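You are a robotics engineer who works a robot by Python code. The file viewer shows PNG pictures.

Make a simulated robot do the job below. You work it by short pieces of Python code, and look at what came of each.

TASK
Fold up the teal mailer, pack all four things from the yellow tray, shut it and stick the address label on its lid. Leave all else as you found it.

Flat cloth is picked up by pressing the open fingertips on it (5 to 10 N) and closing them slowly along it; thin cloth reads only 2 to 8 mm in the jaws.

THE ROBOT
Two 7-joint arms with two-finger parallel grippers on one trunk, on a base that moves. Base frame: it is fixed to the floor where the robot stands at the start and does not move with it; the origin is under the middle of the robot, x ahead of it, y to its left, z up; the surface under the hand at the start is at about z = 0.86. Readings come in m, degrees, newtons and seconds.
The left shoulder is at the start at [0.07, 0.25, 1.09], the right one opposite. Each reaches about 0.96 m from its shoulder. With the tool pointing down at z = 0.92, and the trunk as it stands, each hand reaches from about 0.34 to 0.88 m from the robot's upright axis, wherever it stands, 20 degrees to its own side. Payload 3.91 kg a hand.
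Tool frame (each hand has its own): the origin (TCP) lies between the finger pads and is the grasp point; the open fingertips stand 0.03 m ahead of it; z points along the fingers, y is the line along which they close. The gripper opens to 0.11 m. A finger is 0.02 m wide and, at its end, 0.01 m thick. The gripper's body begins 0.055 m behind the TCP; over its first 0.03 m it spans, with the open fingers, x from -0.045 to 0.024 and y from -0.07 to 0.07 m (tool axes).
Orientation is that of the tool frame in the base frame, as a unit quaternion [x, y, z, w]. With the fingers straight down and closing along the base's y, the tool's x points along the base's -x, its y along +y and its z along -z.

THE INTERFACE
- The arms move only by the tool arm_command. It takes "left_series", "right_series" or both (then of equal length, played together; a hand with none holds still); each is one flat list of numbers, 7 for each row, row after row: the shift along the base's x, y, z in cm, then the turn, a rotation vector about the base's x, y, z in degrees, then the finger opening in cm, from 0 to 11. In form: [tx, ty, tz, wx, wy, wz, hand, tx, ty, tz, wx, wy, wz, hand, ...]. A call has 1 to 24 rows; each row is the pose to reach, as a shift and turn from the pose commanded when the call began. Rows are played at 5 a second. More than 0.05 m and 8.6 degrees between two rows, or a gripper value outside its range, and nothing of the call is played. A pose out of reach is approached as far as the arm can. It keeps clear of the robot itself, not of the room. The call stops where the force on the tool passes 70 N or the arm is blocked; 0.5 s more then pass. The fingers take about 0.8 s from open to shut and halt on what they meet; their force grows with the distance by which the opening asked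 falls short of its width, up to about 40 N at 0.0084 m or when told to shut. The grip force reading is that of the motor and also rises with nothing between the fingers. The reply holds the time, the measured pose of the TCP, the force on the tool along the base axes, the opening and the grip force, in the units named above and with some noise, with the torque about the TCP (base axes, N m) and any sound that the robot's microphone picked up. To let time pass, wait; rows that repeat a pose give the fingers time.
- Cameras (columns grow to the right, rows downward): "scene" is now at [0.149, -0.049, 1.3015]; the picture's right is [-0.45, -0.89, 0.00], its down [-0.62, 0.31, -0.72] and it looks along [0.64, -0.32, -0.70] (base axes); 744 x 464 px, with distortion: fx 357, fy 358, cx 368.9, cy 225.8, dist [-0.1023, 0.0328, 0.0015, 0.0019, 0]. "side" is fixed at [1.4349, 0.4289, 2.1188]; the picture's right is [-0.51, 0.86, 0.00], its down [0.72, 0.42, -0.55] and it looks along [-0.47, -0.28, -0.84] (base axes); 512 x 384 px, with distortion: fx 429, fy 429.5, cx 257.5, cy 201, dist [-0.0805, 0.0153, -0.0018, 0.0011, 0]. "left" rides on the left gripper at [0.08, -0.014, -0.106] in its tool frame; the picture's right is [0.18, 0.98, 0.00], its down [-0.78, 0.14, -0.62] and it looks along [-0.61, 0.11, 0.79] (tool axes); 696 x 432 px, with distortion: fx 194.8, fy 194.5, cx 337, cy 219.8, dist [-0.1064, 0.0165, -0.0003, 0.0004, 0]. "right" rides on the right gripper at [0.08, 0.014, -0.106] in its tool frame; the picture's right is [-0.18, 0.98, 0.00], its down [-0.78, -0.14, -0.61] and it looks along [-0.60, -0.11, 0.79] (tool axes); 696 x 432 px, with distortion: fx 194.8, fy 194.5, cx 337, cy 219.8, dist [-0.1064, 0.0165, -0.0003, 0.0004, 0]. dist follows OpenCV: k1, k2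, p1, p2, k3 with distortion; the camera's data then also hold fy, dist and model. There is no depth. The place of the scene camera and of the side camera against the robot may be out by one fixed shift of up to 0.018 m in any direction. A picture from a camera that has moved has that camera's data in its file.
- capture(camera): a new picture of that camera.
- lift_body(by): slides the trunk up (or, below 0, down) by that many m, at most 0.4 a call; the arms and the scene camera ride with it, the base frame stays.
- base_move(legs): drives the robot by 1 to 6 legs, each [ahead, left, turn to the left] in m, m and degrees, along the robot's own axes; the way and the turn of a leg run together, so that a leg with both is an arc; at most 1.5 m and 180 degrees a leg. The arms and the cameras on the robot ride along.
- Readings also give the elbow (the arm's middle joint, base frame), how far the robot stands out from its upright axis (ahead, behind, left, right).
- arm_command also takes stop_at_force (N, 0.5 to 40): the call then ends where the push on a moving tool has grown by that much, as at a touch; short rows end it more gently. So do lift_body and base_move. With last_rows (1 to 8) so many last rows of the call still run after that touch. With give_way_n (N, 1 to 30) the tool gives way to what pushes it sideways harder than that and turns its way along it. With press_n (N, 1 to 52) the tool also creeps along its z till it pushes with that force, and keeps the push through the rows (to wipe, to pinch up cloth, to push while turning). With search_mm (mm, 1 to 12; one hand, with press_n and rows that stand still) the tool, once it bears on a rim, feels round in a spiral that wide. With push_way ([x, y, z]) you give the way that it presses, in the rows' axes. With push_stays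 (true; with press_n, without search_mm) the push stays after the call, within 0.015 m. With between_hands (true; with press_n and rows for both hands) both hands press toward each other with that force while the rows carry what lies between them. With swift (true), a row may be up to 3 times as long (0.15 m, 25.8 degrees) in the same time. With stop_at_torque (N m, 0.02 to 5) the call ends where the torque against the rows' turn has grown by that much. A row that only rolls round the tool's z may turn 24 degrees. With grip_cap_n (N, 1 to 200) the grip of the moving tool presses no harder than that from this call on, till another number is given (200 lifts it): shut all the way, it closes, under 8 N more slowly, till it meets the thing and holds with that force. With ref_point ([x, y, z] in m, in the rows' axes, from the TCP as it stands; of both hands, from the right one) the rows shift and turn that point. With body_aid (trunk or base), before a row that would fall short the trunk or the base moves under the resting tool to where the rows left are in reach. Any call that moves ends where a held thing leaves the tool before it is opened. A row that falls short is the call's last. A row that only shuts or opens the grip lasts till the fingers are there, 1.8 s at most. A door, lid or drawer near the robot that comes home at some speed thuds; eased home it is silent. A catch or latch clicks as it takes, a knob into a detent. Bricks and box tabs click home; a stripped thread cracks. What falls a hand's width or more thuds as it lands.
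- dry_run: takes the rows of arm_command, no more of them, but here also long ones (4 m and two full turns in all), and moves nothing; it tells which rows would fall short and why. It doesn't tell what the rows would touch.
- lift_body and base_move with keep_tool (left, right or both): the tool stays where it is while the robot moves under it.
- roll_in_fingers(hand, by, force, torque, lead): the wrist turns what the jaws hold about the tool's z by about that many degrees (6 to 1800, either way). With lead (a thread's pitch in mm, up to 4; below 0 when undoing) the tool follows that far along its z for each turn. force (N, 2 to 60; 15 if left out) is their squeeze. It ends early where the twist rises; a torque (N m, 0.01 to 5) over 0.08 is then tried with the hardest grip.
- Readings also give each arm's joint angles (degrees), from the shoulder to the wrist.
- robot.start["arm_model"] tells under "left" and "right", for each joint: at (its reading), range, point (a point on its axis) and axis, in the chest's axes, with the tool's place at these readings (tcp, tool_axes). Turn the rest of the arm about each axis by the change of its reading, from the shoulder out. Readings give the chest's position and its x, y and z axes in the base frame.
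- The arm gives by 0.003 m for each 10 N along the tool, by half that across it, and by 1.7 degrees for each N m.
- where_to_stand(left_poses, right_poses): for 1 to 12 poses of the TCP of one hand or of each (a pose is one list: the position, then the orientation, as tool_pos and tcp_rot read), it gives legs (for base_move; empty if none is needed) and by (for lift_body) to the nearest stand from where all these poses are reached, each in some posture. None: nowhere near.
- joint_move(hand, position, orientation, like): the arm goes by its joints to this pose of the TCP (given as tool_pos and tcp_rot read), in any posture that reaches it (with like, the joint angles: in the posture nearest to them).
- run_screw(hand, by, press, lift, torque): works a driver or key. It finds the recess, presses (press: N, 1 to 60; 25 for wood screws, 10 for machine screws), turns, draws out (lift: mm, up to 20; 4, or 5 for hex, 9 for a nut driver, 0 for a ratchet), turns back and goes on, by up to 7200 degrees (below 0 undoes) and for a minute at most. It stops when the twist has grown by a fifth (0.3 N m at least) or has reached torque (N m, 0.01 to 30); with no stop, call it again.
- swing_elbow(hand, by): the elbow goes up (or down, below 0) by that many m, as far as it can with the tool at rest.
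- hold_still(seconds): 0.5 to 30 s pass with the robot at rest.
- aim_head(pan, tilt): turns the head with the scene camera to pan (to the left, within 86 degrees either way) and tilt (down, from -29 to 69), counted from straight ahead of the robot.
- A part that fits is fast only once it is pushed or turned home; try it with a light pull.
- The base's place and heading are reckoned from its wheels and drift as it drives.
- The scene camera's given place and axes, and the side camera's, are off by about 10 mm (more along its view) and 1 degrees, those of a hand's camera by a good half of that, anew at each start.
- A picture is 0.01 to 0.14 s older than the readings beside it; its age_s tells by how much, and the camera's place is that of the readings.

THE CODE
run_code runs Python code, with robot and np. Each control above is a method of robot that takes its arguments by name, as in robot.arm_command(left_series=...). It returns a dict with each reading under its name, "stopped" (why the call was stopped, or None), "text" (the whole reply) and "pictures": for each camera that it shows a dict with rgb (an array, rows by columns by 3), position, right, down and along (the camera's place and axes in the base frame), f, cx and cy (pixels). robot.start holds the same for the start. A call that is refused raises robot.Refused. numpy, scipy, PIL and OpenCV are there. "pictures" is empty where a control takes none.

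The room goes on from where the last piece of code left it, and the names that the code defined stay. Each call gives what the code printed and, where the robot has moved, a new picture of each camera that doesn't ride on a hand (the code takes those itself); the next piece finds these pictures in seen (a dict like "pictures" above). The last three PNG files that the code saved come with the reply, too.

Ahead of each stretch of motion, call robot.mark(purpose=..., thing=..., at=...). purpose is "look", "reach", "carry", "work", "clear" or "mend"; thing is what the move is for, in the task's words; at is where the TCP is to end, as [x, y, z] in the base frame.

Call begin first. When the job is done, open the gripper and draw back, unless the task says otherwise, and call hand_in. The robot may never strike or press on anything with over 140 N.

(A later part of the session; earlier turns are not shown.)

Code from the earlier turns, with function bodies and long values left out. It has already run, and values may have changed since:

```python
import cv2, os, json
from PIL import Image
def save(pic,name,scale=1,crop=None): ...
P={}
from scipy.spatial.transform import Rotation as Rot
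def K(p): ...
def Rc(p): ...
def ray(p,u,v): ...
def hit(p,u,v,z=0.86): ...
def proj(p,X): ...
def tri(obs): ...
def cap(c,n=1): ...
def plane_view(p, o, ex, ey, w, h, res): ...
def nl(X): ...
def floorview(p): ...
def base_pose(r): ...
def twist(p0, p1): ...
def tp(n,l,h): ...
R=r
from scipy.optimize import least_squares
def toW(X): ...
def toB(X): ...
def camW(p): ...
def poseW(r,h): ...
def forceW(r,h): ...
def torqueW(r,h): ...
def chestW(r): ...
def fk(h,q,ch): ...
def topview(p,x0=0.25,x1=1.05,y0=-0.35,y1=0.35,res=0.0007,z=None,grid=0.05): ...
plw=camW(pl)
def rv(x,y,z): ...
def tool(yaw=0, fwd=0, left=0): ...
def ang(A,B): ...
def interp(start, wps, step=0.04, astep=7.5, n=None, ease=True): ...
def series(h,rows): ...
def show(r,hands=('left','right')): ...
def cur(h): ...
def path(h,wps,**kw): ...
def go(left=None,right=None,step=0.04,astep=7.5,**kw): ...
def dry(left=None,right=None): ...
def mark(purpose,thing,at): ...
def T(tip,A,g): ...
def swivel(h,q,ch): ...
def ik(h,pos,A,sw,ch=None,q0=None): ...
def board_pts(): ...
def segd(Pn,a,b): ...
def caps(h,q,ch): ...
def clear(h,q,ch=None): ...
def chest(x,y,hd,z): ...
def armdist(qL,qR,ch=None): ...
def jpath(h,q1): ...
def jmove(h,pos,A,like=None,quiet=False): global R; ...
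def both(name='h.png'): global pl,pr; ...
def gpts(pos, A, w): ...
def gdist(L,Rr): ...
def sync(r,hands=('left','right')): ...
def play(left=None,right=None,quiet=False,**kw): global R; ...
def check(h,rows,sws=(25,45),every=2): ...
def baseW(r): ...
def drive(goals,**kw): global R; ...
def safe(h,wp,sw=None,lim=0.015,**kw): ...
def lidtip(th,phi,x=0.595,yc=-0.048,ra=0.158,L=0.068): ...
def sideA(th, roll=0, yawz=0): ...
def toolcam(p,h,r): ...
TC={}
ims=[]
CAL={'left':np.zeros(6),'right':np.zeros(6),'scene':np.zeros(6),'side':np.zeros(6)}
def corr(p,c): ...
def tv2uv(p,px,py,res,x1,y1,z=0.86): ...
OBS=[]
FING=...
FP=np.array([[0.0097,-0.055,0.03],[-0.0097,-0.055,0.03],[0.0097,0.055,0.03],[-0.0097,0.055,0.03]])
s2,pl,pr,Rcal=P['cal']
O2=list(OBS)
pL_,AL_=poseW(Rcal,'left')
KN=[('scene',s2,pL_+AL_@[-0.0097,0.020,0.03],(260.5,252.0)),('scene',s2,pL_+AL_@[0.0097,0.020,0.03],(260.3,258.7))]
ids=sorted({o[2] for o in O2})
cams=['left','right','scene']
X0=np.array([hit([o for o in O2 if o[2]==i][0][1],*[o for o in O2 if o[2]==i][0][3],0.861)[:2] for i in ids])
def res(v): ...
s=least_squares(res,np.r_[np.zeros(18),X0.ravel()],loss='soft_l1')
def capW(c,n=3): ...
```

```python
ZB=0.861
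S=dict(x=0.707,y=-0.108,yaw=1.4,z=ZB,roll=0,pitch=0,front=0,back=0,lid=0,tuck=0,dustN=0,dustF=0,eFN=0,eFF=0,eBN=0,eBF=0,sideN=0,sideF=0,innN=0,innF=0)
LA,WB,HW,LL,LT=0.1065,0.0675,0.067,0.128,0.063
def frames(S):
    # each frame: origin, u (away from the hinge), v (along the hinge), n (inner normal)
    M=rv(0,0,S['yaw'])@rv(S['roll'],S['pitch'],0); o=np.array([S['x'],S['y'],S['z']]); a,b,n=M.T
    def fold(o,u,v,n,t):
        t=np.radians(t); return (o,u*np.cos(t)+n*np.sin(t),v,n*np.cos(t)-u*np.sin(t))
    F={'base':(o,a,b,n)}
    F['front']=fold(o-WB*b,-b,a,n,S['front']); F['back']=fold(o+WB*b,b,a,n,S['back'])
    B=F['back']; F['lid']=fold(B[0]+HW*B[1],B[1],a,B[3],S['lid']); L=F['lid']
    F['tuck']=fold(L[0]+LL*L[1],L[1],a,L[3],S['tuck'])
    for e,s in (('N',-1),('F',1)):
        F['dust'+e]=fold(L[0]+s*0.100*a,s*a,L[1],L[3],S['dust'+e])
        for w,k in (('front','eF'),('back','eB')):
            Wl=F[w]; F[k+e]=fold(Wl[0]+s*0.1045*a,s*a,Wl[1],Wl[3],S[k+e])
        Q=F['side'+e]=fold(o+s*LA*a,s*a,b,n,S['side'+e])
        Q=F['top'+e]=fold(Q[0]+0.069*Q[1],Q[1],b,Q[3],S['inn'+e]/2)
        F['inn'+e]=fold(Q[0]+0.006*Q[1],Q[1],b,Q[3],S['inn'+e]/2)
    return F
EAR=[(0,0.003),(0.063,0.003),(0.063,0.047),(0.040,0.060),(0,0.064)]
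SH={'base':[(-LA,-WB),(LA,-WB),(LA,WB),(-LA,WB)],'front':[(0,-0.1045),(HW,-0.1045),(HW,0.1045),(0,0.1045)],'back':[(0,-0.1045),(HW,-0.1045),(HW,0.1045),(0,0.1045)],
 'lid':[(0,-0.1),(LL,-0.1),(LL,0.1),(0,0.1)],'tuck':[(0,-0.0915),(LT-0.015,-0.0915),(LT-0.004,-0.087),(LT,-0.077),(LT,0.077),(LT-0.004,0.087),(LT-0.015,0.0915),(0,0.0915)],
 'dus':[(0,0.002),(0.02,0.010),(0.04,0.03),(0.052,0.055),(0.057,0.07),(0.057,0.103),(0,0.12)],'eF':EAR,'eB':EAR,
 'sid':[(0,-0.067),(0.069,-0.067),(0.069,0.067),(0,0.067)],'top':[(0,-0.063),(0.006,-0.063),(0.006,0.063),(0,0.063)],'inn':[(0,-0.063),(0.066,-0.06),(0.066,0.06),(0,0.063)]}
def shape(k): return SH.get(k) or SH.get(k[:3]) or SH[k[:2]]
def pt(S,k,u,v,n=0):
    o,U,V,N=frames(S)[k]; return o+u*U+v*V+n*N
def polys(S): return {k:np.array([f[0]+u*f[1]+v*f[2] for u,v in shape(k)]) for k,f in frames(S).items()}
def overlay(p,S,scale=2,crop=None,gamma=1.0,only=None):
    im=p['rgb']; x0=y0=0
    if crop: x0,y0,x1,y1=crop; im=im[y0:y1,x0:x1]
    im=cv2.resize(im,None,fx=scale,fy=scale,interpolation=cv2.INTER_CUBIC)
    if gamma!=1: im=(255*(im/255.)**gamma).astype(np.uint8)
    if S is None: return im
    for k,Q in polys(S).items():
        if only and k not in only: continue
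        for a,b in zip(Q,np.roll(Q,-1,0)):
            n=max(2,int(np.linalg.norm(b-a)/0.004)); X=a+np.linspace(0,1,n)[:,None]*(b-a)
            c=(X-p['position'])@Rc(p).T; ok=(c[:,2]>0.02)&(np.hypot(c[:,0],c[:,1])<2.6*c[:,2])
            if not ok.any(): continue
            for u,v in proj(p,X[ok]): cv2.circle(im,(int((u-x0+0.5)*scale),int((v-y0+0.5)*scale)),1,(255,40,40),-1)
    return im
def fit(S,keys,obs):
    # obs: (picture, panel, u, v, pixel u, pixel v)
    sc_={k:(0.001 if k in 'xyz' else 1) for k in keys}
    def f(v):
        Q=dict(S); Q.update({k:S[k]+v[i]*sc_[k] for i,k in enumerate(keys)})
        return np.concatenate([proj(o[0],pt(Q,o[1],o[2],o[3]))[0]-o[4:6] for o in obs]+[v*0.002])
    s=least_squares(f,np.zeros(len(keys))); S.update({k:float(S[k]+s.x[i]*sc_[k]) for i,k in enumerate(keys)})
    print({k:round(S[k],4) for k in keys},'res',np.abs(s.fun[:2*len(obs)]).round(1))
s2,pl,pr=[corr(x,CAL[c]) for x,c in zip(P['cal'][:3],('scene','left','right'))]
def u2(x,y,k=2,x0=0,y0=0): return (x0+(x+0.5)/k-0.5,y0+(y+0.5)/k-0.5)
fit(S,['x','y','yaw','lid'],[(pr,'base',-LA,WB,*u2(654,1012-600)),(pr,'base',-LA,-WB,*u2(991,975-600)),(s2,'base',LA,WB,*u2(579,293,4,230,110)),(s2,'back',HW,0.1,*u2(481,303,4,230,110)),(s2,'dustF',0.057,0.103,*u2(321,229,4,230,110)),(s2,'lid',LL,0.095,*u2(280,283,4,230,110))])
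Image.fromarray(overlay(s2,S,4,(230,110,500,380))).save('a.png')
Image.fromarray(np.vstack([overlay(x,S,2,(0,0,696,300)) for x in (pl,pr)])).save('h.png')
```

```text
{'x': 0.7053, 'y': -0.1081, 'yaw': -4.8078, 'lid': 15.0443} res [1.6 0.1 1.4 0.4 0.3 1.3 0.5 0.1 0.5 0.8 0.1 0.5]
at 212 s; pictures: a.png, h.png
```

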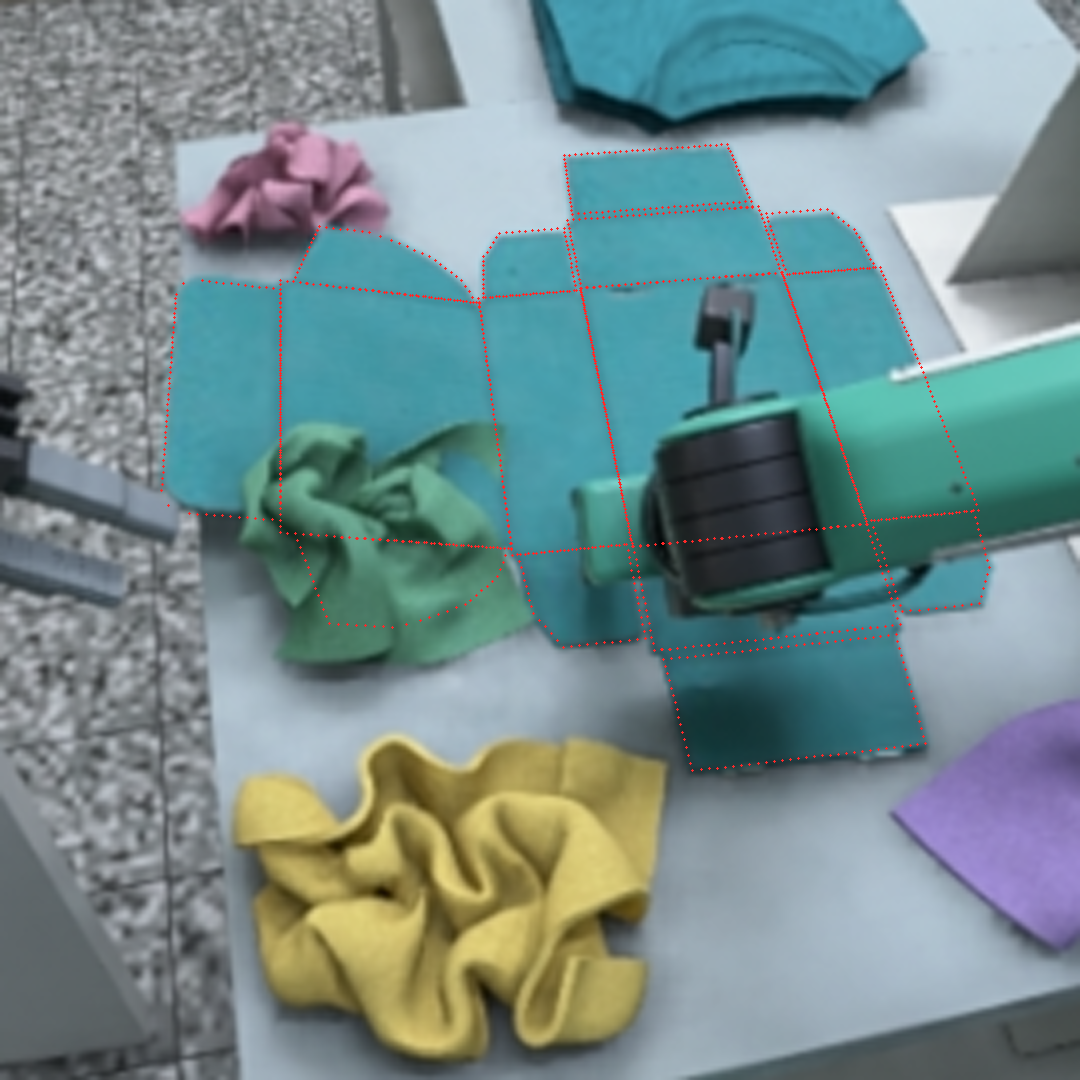

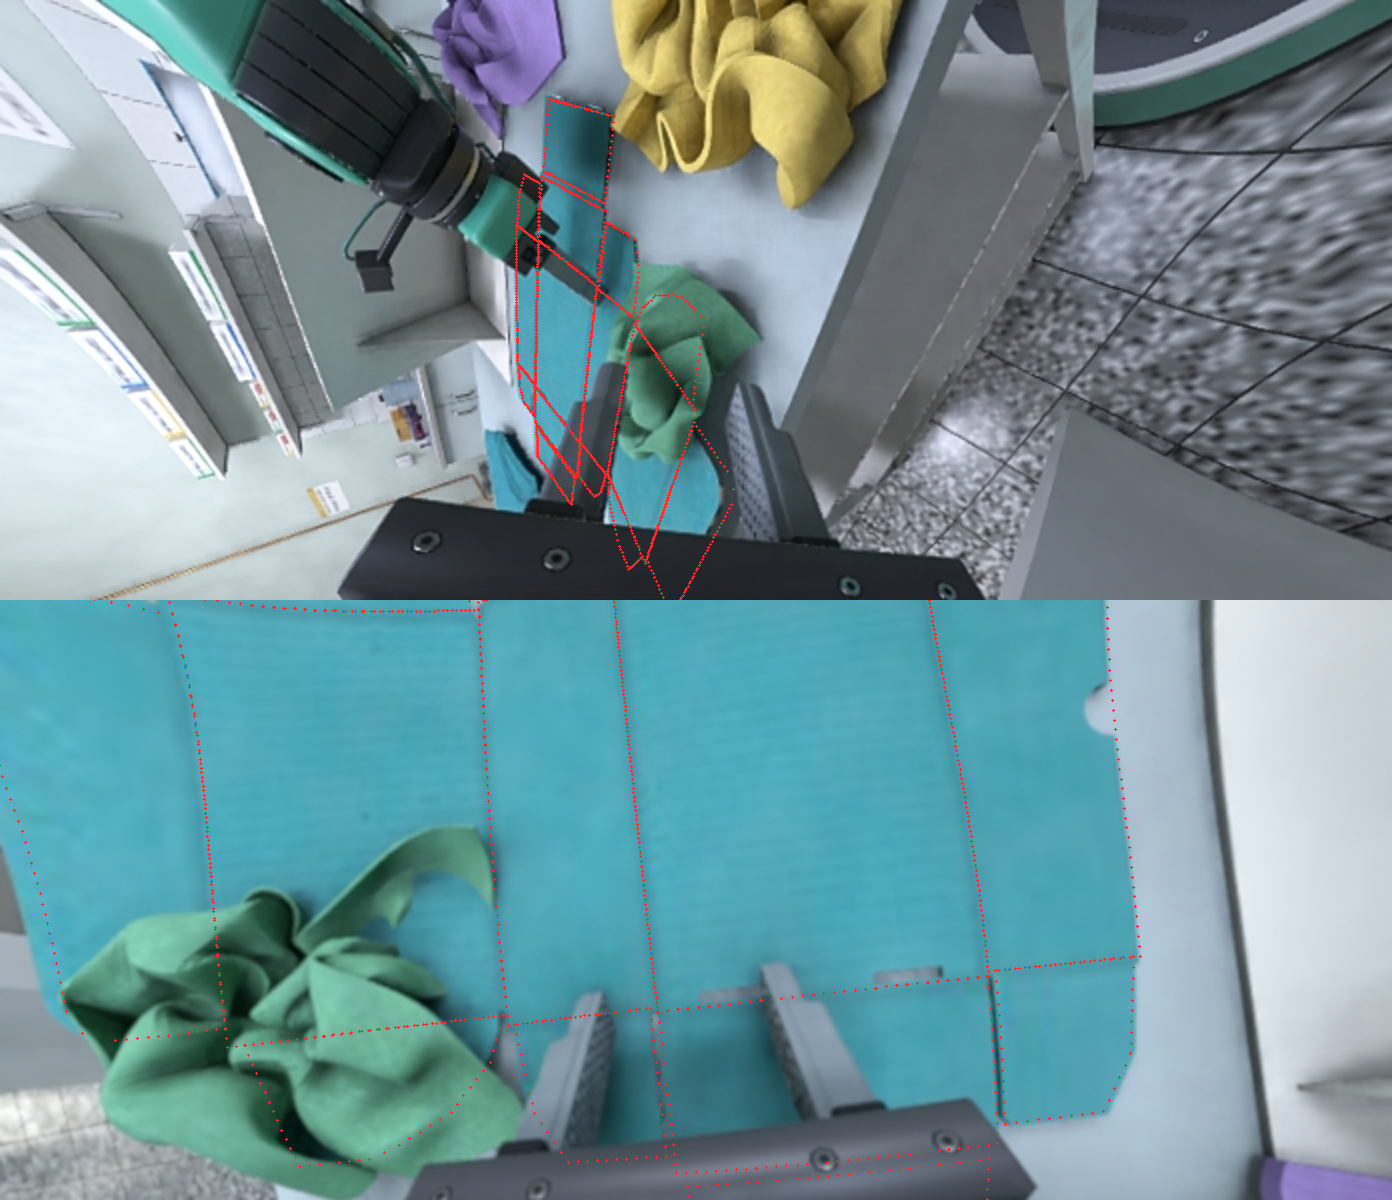

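```python
def flap_pose(S,k,u,v,n,delta,g,flip=False,back=0):
    o,U,V,N=frames(S)[k]; d=np.radians(delta)
    z=-(np.cos(d)*V+np.sin(d)*U); x=(np.cos(d)*U-np.sin(d)*V)*(-1 if flip else 1); y=np.cross(z,x)
    A_=np.array([x,y,z]).T
    return T(o+u*U+v*V+n*N-back*z,A_,g)
S22=dict(S,lid=22)
pg=flap_pose(S22,'dustN',0.040,0.093,0.0,14,0.04); pre=flap_pose(S22,'dustN',0.040,0.093,0.0,14,0.04,back=0.05)
G=gpts(*pg); print('lowest over table',G[G[:,1]<0.21][:,2].min(),'lower tip vs flap',pg[0]+0.03*pg[1][:,2],pt(S,'dustN',0.04,0.095))
safe('left',[pre,pg])
mark('reach','near dust flap of the mailer lid',pg[0])
r=go(left=[pre],step=0.025,quiet=True); sync(R,('left',))
both('h1.png')
r=go(left=[pg],step=0.007,stop_at_force=4)
both()
```

```text
lowest over table 0.861462913514259 lower tip vs flap [0.5843 0.1236 0.8958] [0.5847 0.1291 0.8857]
safe left clear 0.123 ik trouble False q [  38.   47.  -69.   95.  -56.   21. -172.]
t 217.1 stopped: None
  left tcp [0.5778 0.1527 0.9056] tip [0.5828 0.1253 0.8946] z [ 0.17 -0.92 -0.37] F [-0.9 -0.7  0. ] T [ 0.    0.   -0.02] w 0.0403 gf 0.2 
     elbow [0.32 0.61 1.06] [29.8, 44.9, -57.4, 96.2, -68.8, 26.3, -164.2]
  >> left joints allow a turn about the tool's z of: [10.0, -360.0]
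at 217 s; pictures: scene, side, h1.png, h.png
```

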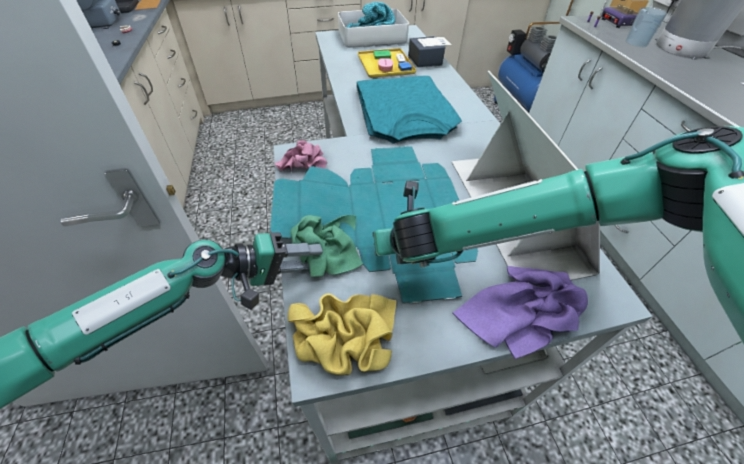

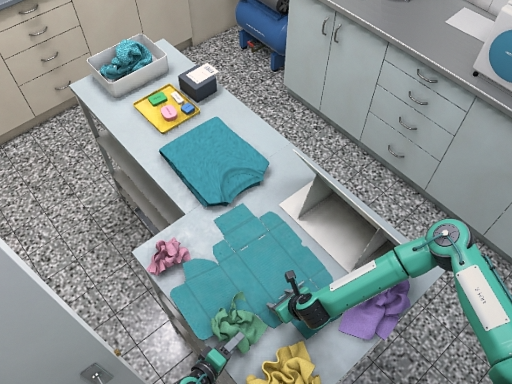

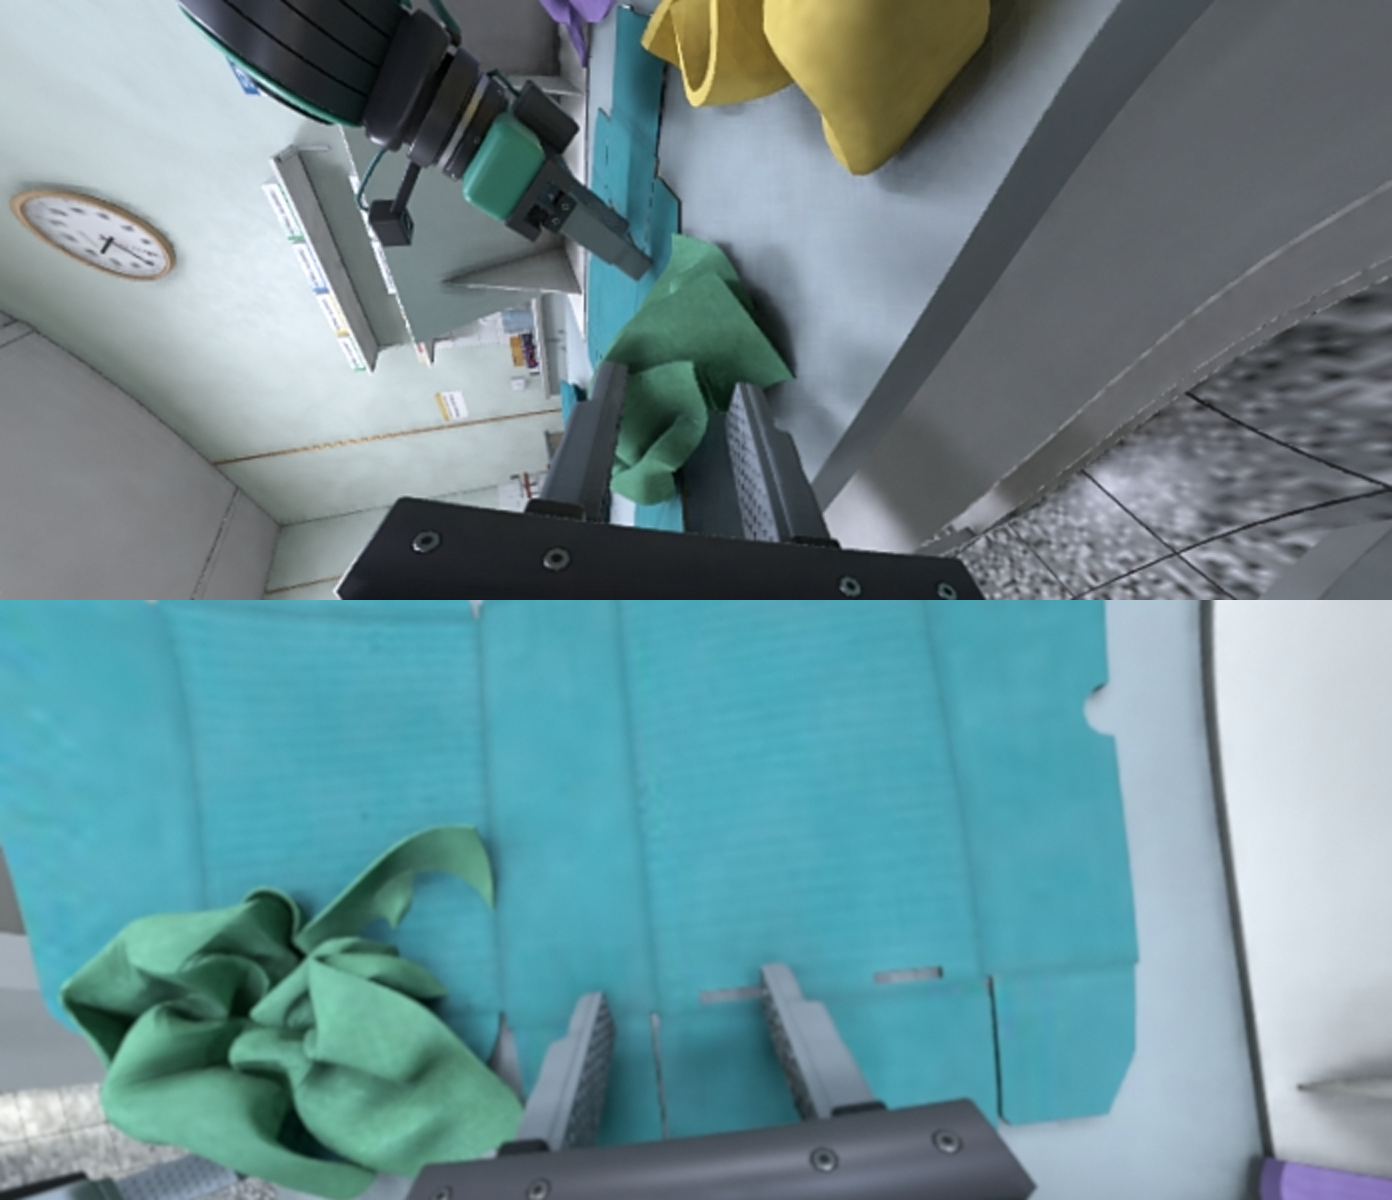

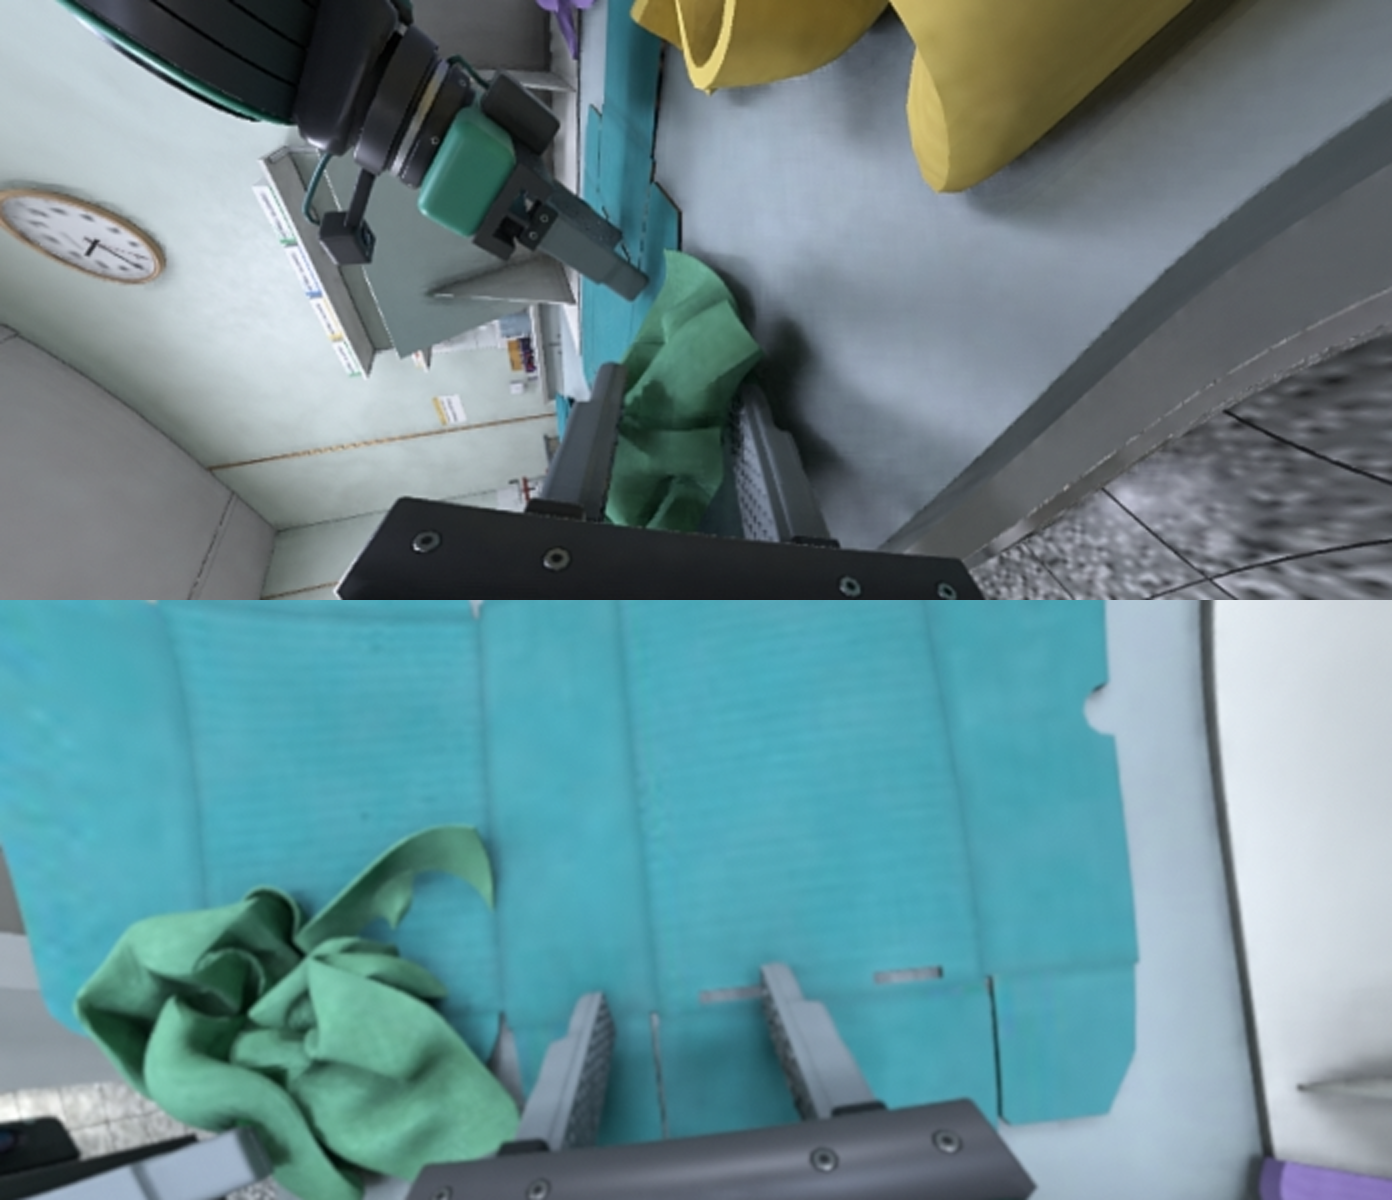

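```python
p_,A_,_=cur('left')
r=play(left=[(p_,A_,0.02),(p_,A_,0.0)],grip_cap_n=22)
mark('work','near dust flap, folded in',flap_pose(dict(S22,dustN=110),'dustN',0.04,0.093,0,14,0)[0])
wp=[flap_pose(dict(S22,dustN=t),'dustN',0.040,0.093,0.0,14,0.0) for t in range(10,61,10)]
r=go(left=wp,astep=6,stop_at_force=14)
both()
s2=capW('scene',3); Image.fromarray(overlay(s2,dict(S22,dustN=60),4,(200,110,470,380))).save('s.png')
```

```text
t 218.9 stopped: None
  left tcp [0.5774 0.1531 0.9051] tip [0.5825 0.1255 0.8945] z [ 0.17 -0.92 -0.35] F [-1.7  1.9  1.7] T [-0.08 -0.06 -0.05] w 0.0073 gf 21.9 
     elbow [0.32 0.61 1.05] [28.9, 44.5, -56.4, 95.9, -67.7, 26.7, -166.0]
  >> left joints allow a turn about the tool's z of: [10.0, -360.0]
t 221.6 stopped: None
  left tcp [0.6005 0.1355 0.946 ] tip [0.6022 0.1105 0.9295] z [ 0.06 -0.83 -0.55] F [-3.2  4.3  2.8] T [-0.1  -0.37 -0.3 ] w 0.008 gf 24.0 
     elbow [0.4  0.6  1.14] [52.6, 46.2, -77.0, 96.2, -75.3, 31.2, -86.4]
  >> left joints allow a turn about the tool's z of: [90.0, -360.0]
at 222 s; pictures: scene, side, h.png, s.png
```

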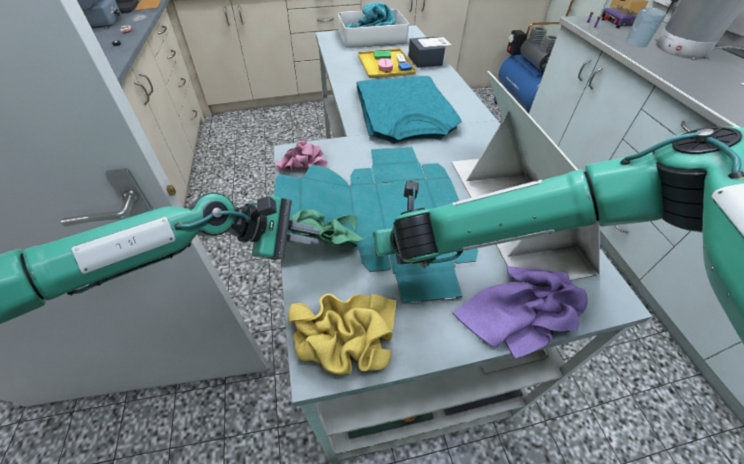

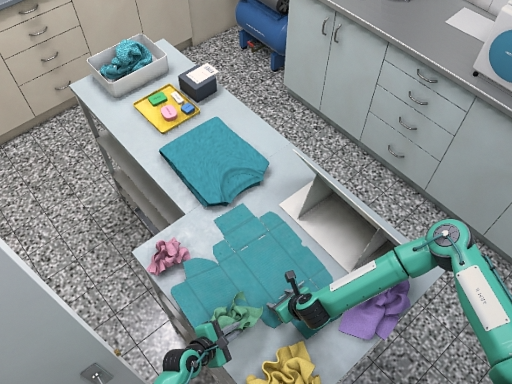

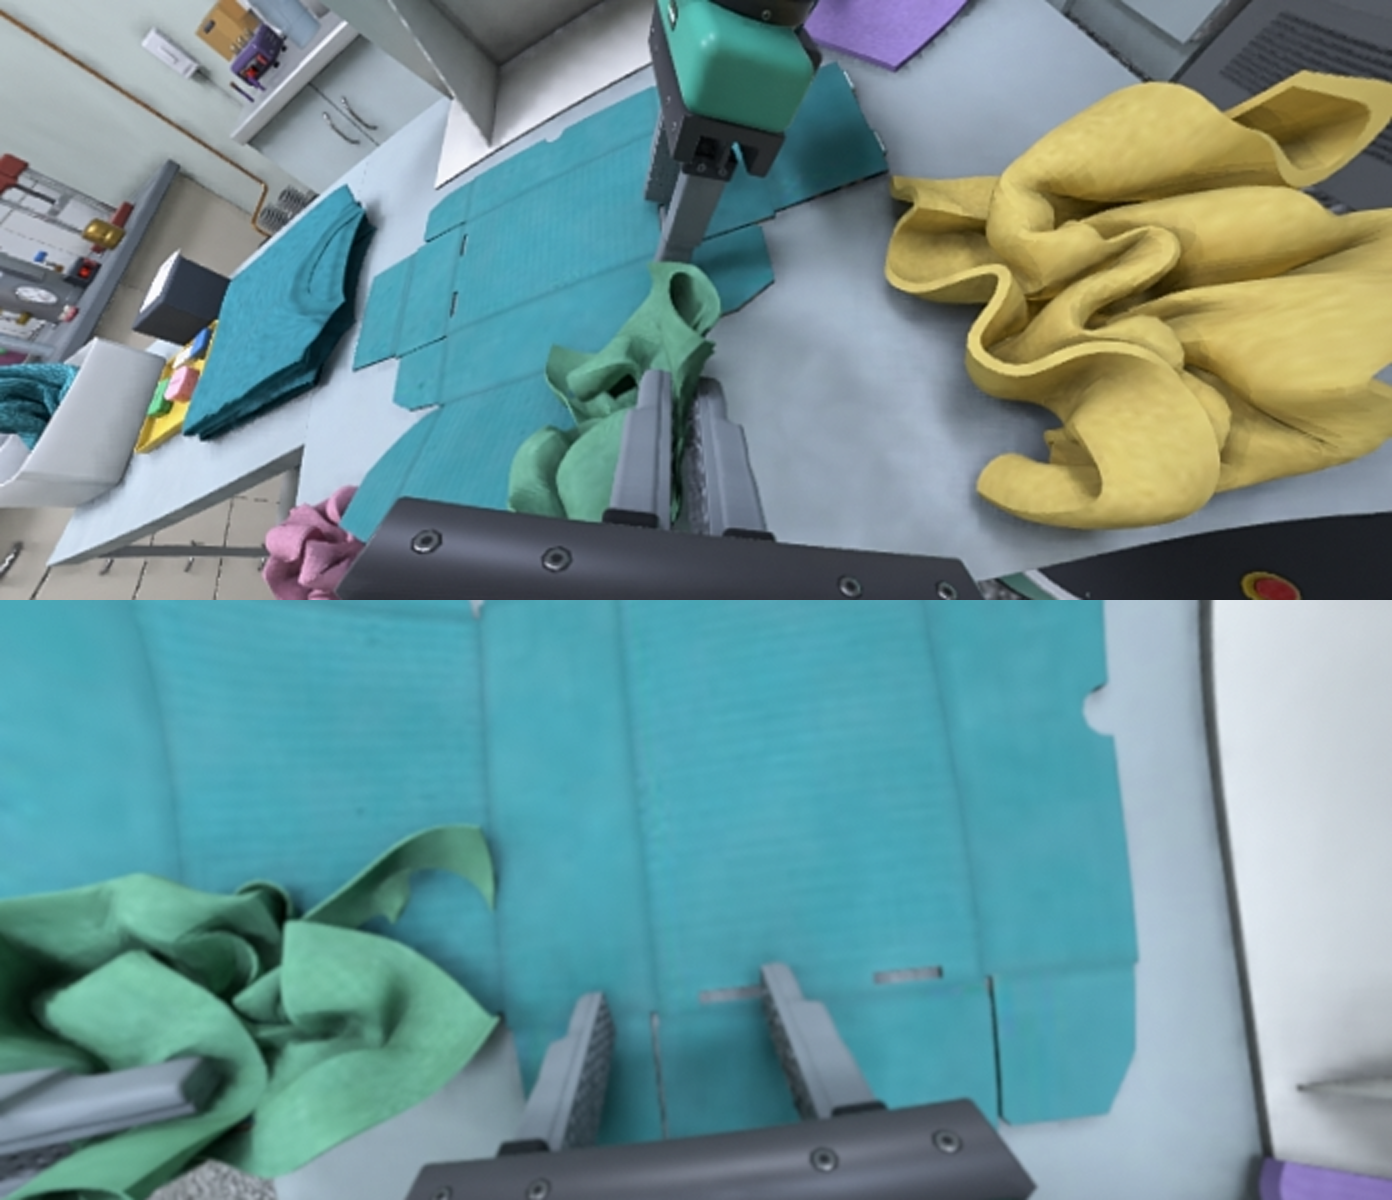

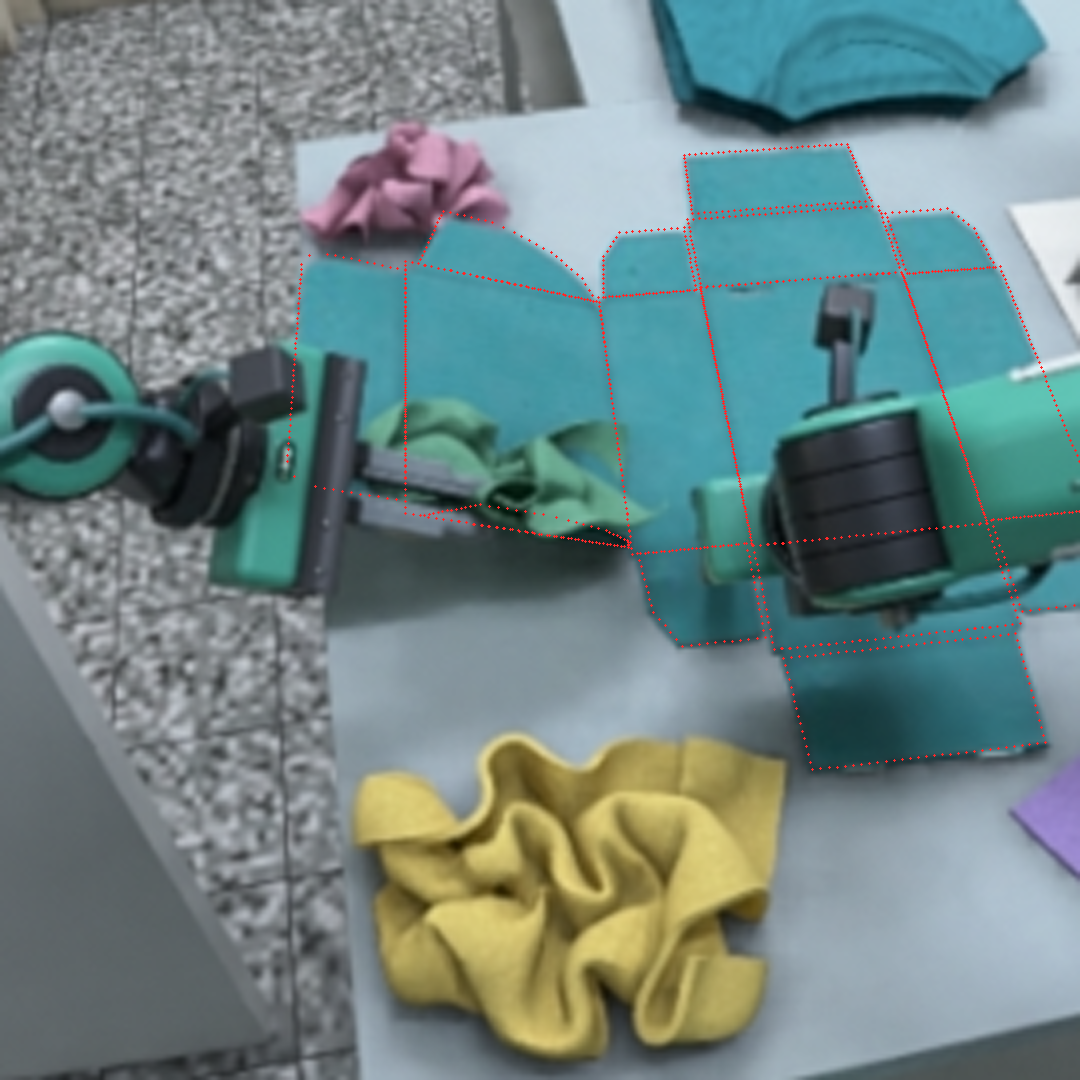

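```python
wp=[flap_pose(dict(S22,dustN=t),'dustN',0.040,0.093,0.0,14,0.0) for t in range(70,116,9)]
r=go(left=wp,astep=6,stop_at_force=14)
both('h1.png')
s2=capW('scene',3); Image.fromarray(overlay(s2,None,5,(250,160,420,300),gamma=0.8)).save('s1.png')
r=go(left=[flap_pose(dict(S22,dustN=92),'dustN',0.040,0.093,0.0,14,0.0)],astep=6)
s2=capW('scene',3); Image.fromarray(overlay(s2,None,5,(250,160,420,300),gamma=0.8)).save('s.png')
```

```text
t 224.5 stopped: None
  left tcp [0.6439 0.1332 0.9493] tip [0.6387 0.1089 0.9324] z [-0.17 -0.81 -0.56] F [-5.5  6.9  6.2] T [-0.07 -0.2  -0.38] w 0.0109 gf 22.3 
     elbow [0.44 0.55 1.15] [59.5, 39.1, -79.2, 78.6, -55.4, 50.2, -49.8]
  >> left joints allow a turn about the tool's z of: [130.0, -270.0]
t 227.9 stopped: None
  left tcp [0.6234 0.1328 0.953 ] tip [0.6211 0.1087 0.9353] z [-0.08 -0.8  -0.59] F [-7.4  5.6  2.7] T [ 0.09 -0.15 -0.25] w 0.011 gf 23.5 
     elbow [0.43 0.57 1.15] [57.8, 42.5, -78.7, 87.6, -65.1, 42.3, -62.4]
  >> left joints allow a turn about the tool's z of: [110.0, -300.0]
at 228 s; pictures: scene, side, h1.png, s1.png, s.png
```

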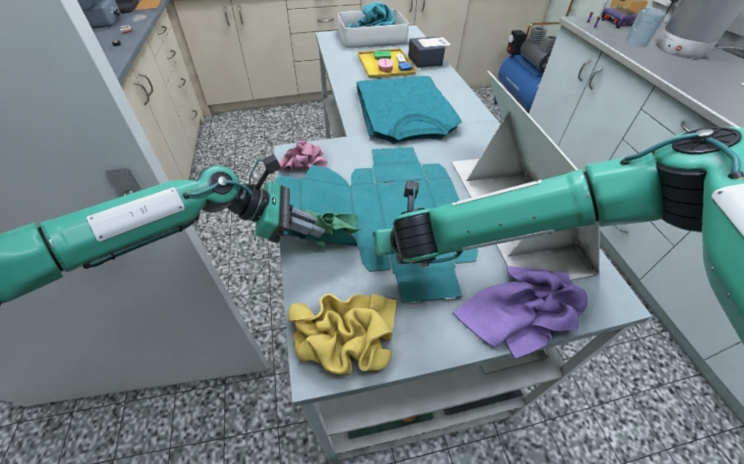

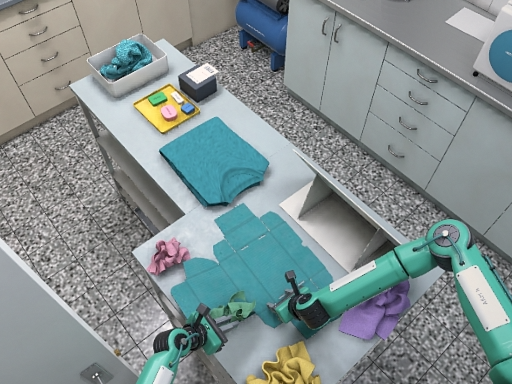

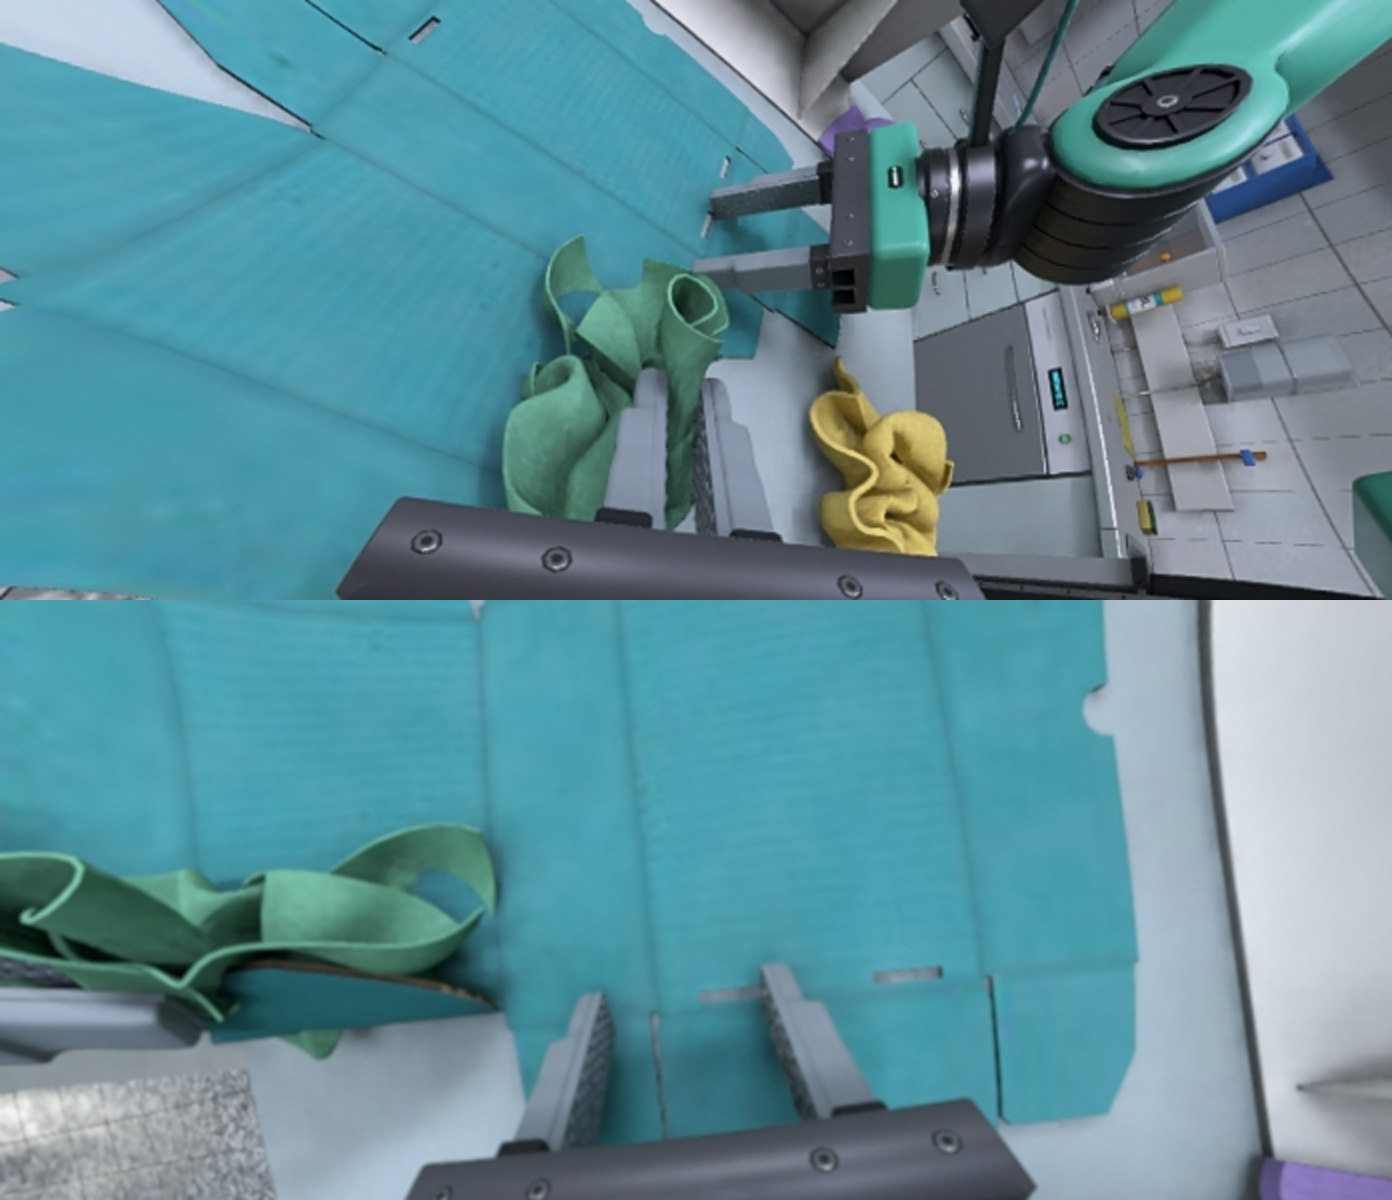

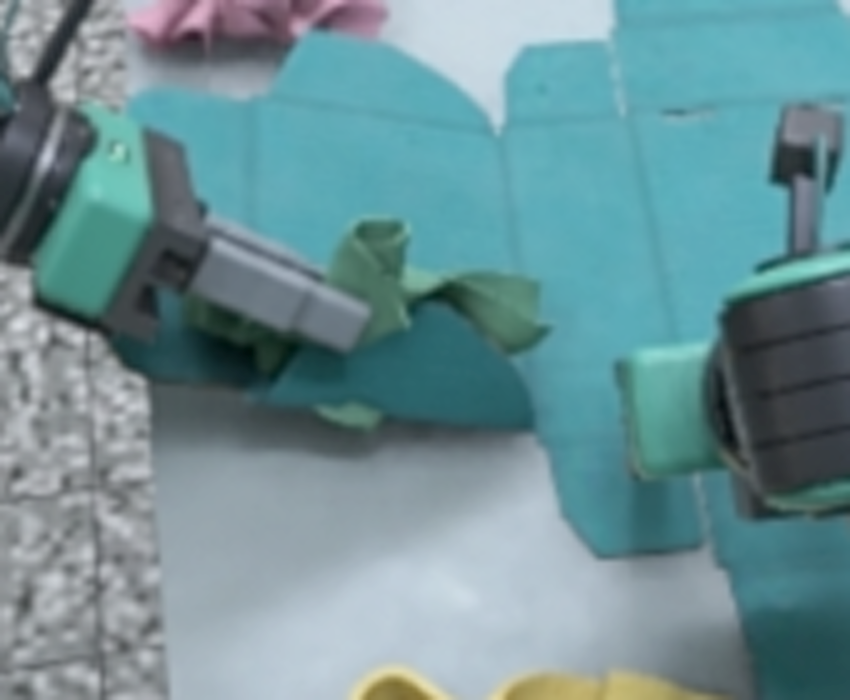

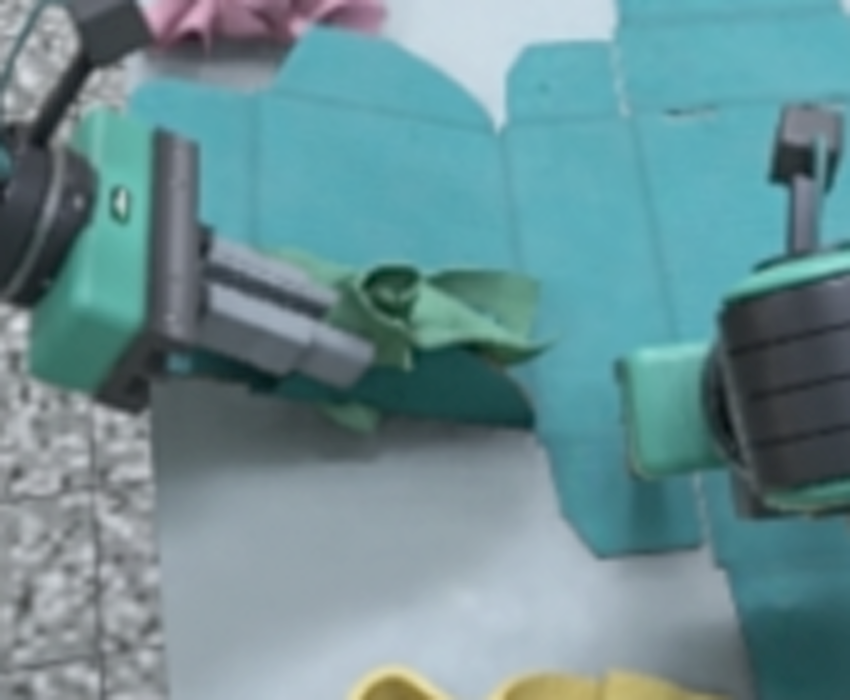

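```python
mark('mend','green cloth caught in the mailer lid',flap_pose(dict(S22,dustN=92),'dustN',0.03,0.2,0,14,0)[0])
SF=dict(S22,dustN=92)
r=go(left=[flap_pose(SF,'dustN',0.038,0.122,0.0,14,0.0)],step=0.005,stop_at_force=22,grip_cap_n=10)
both()
s2=capW('scene',3); Image.fromarray(overlay(s2,None,5,(230,160,400,300),gamma=0.8)).save('s.png')
```

```text
t 230.1 stopped: None
  left tcp [0.6298 0.1566 0.9593] tip [0.6276 0.1324 0.9417] z [-0.07 -0.81 -0.59] F [-0.4  0.3 -0.3] T [0.05 0.01 0.01] w 0.0034 gf 8.3 
     elbow [0.42 0.59 1.16] [57.2, 45.4, -77.0, 88.5, -63.3, 43.9, -64.4]
  >> left joints allow a turn about the tool's z of: [110.0, -300.0]
at 230 s; pictures: scene, side, h.png, s.png
```

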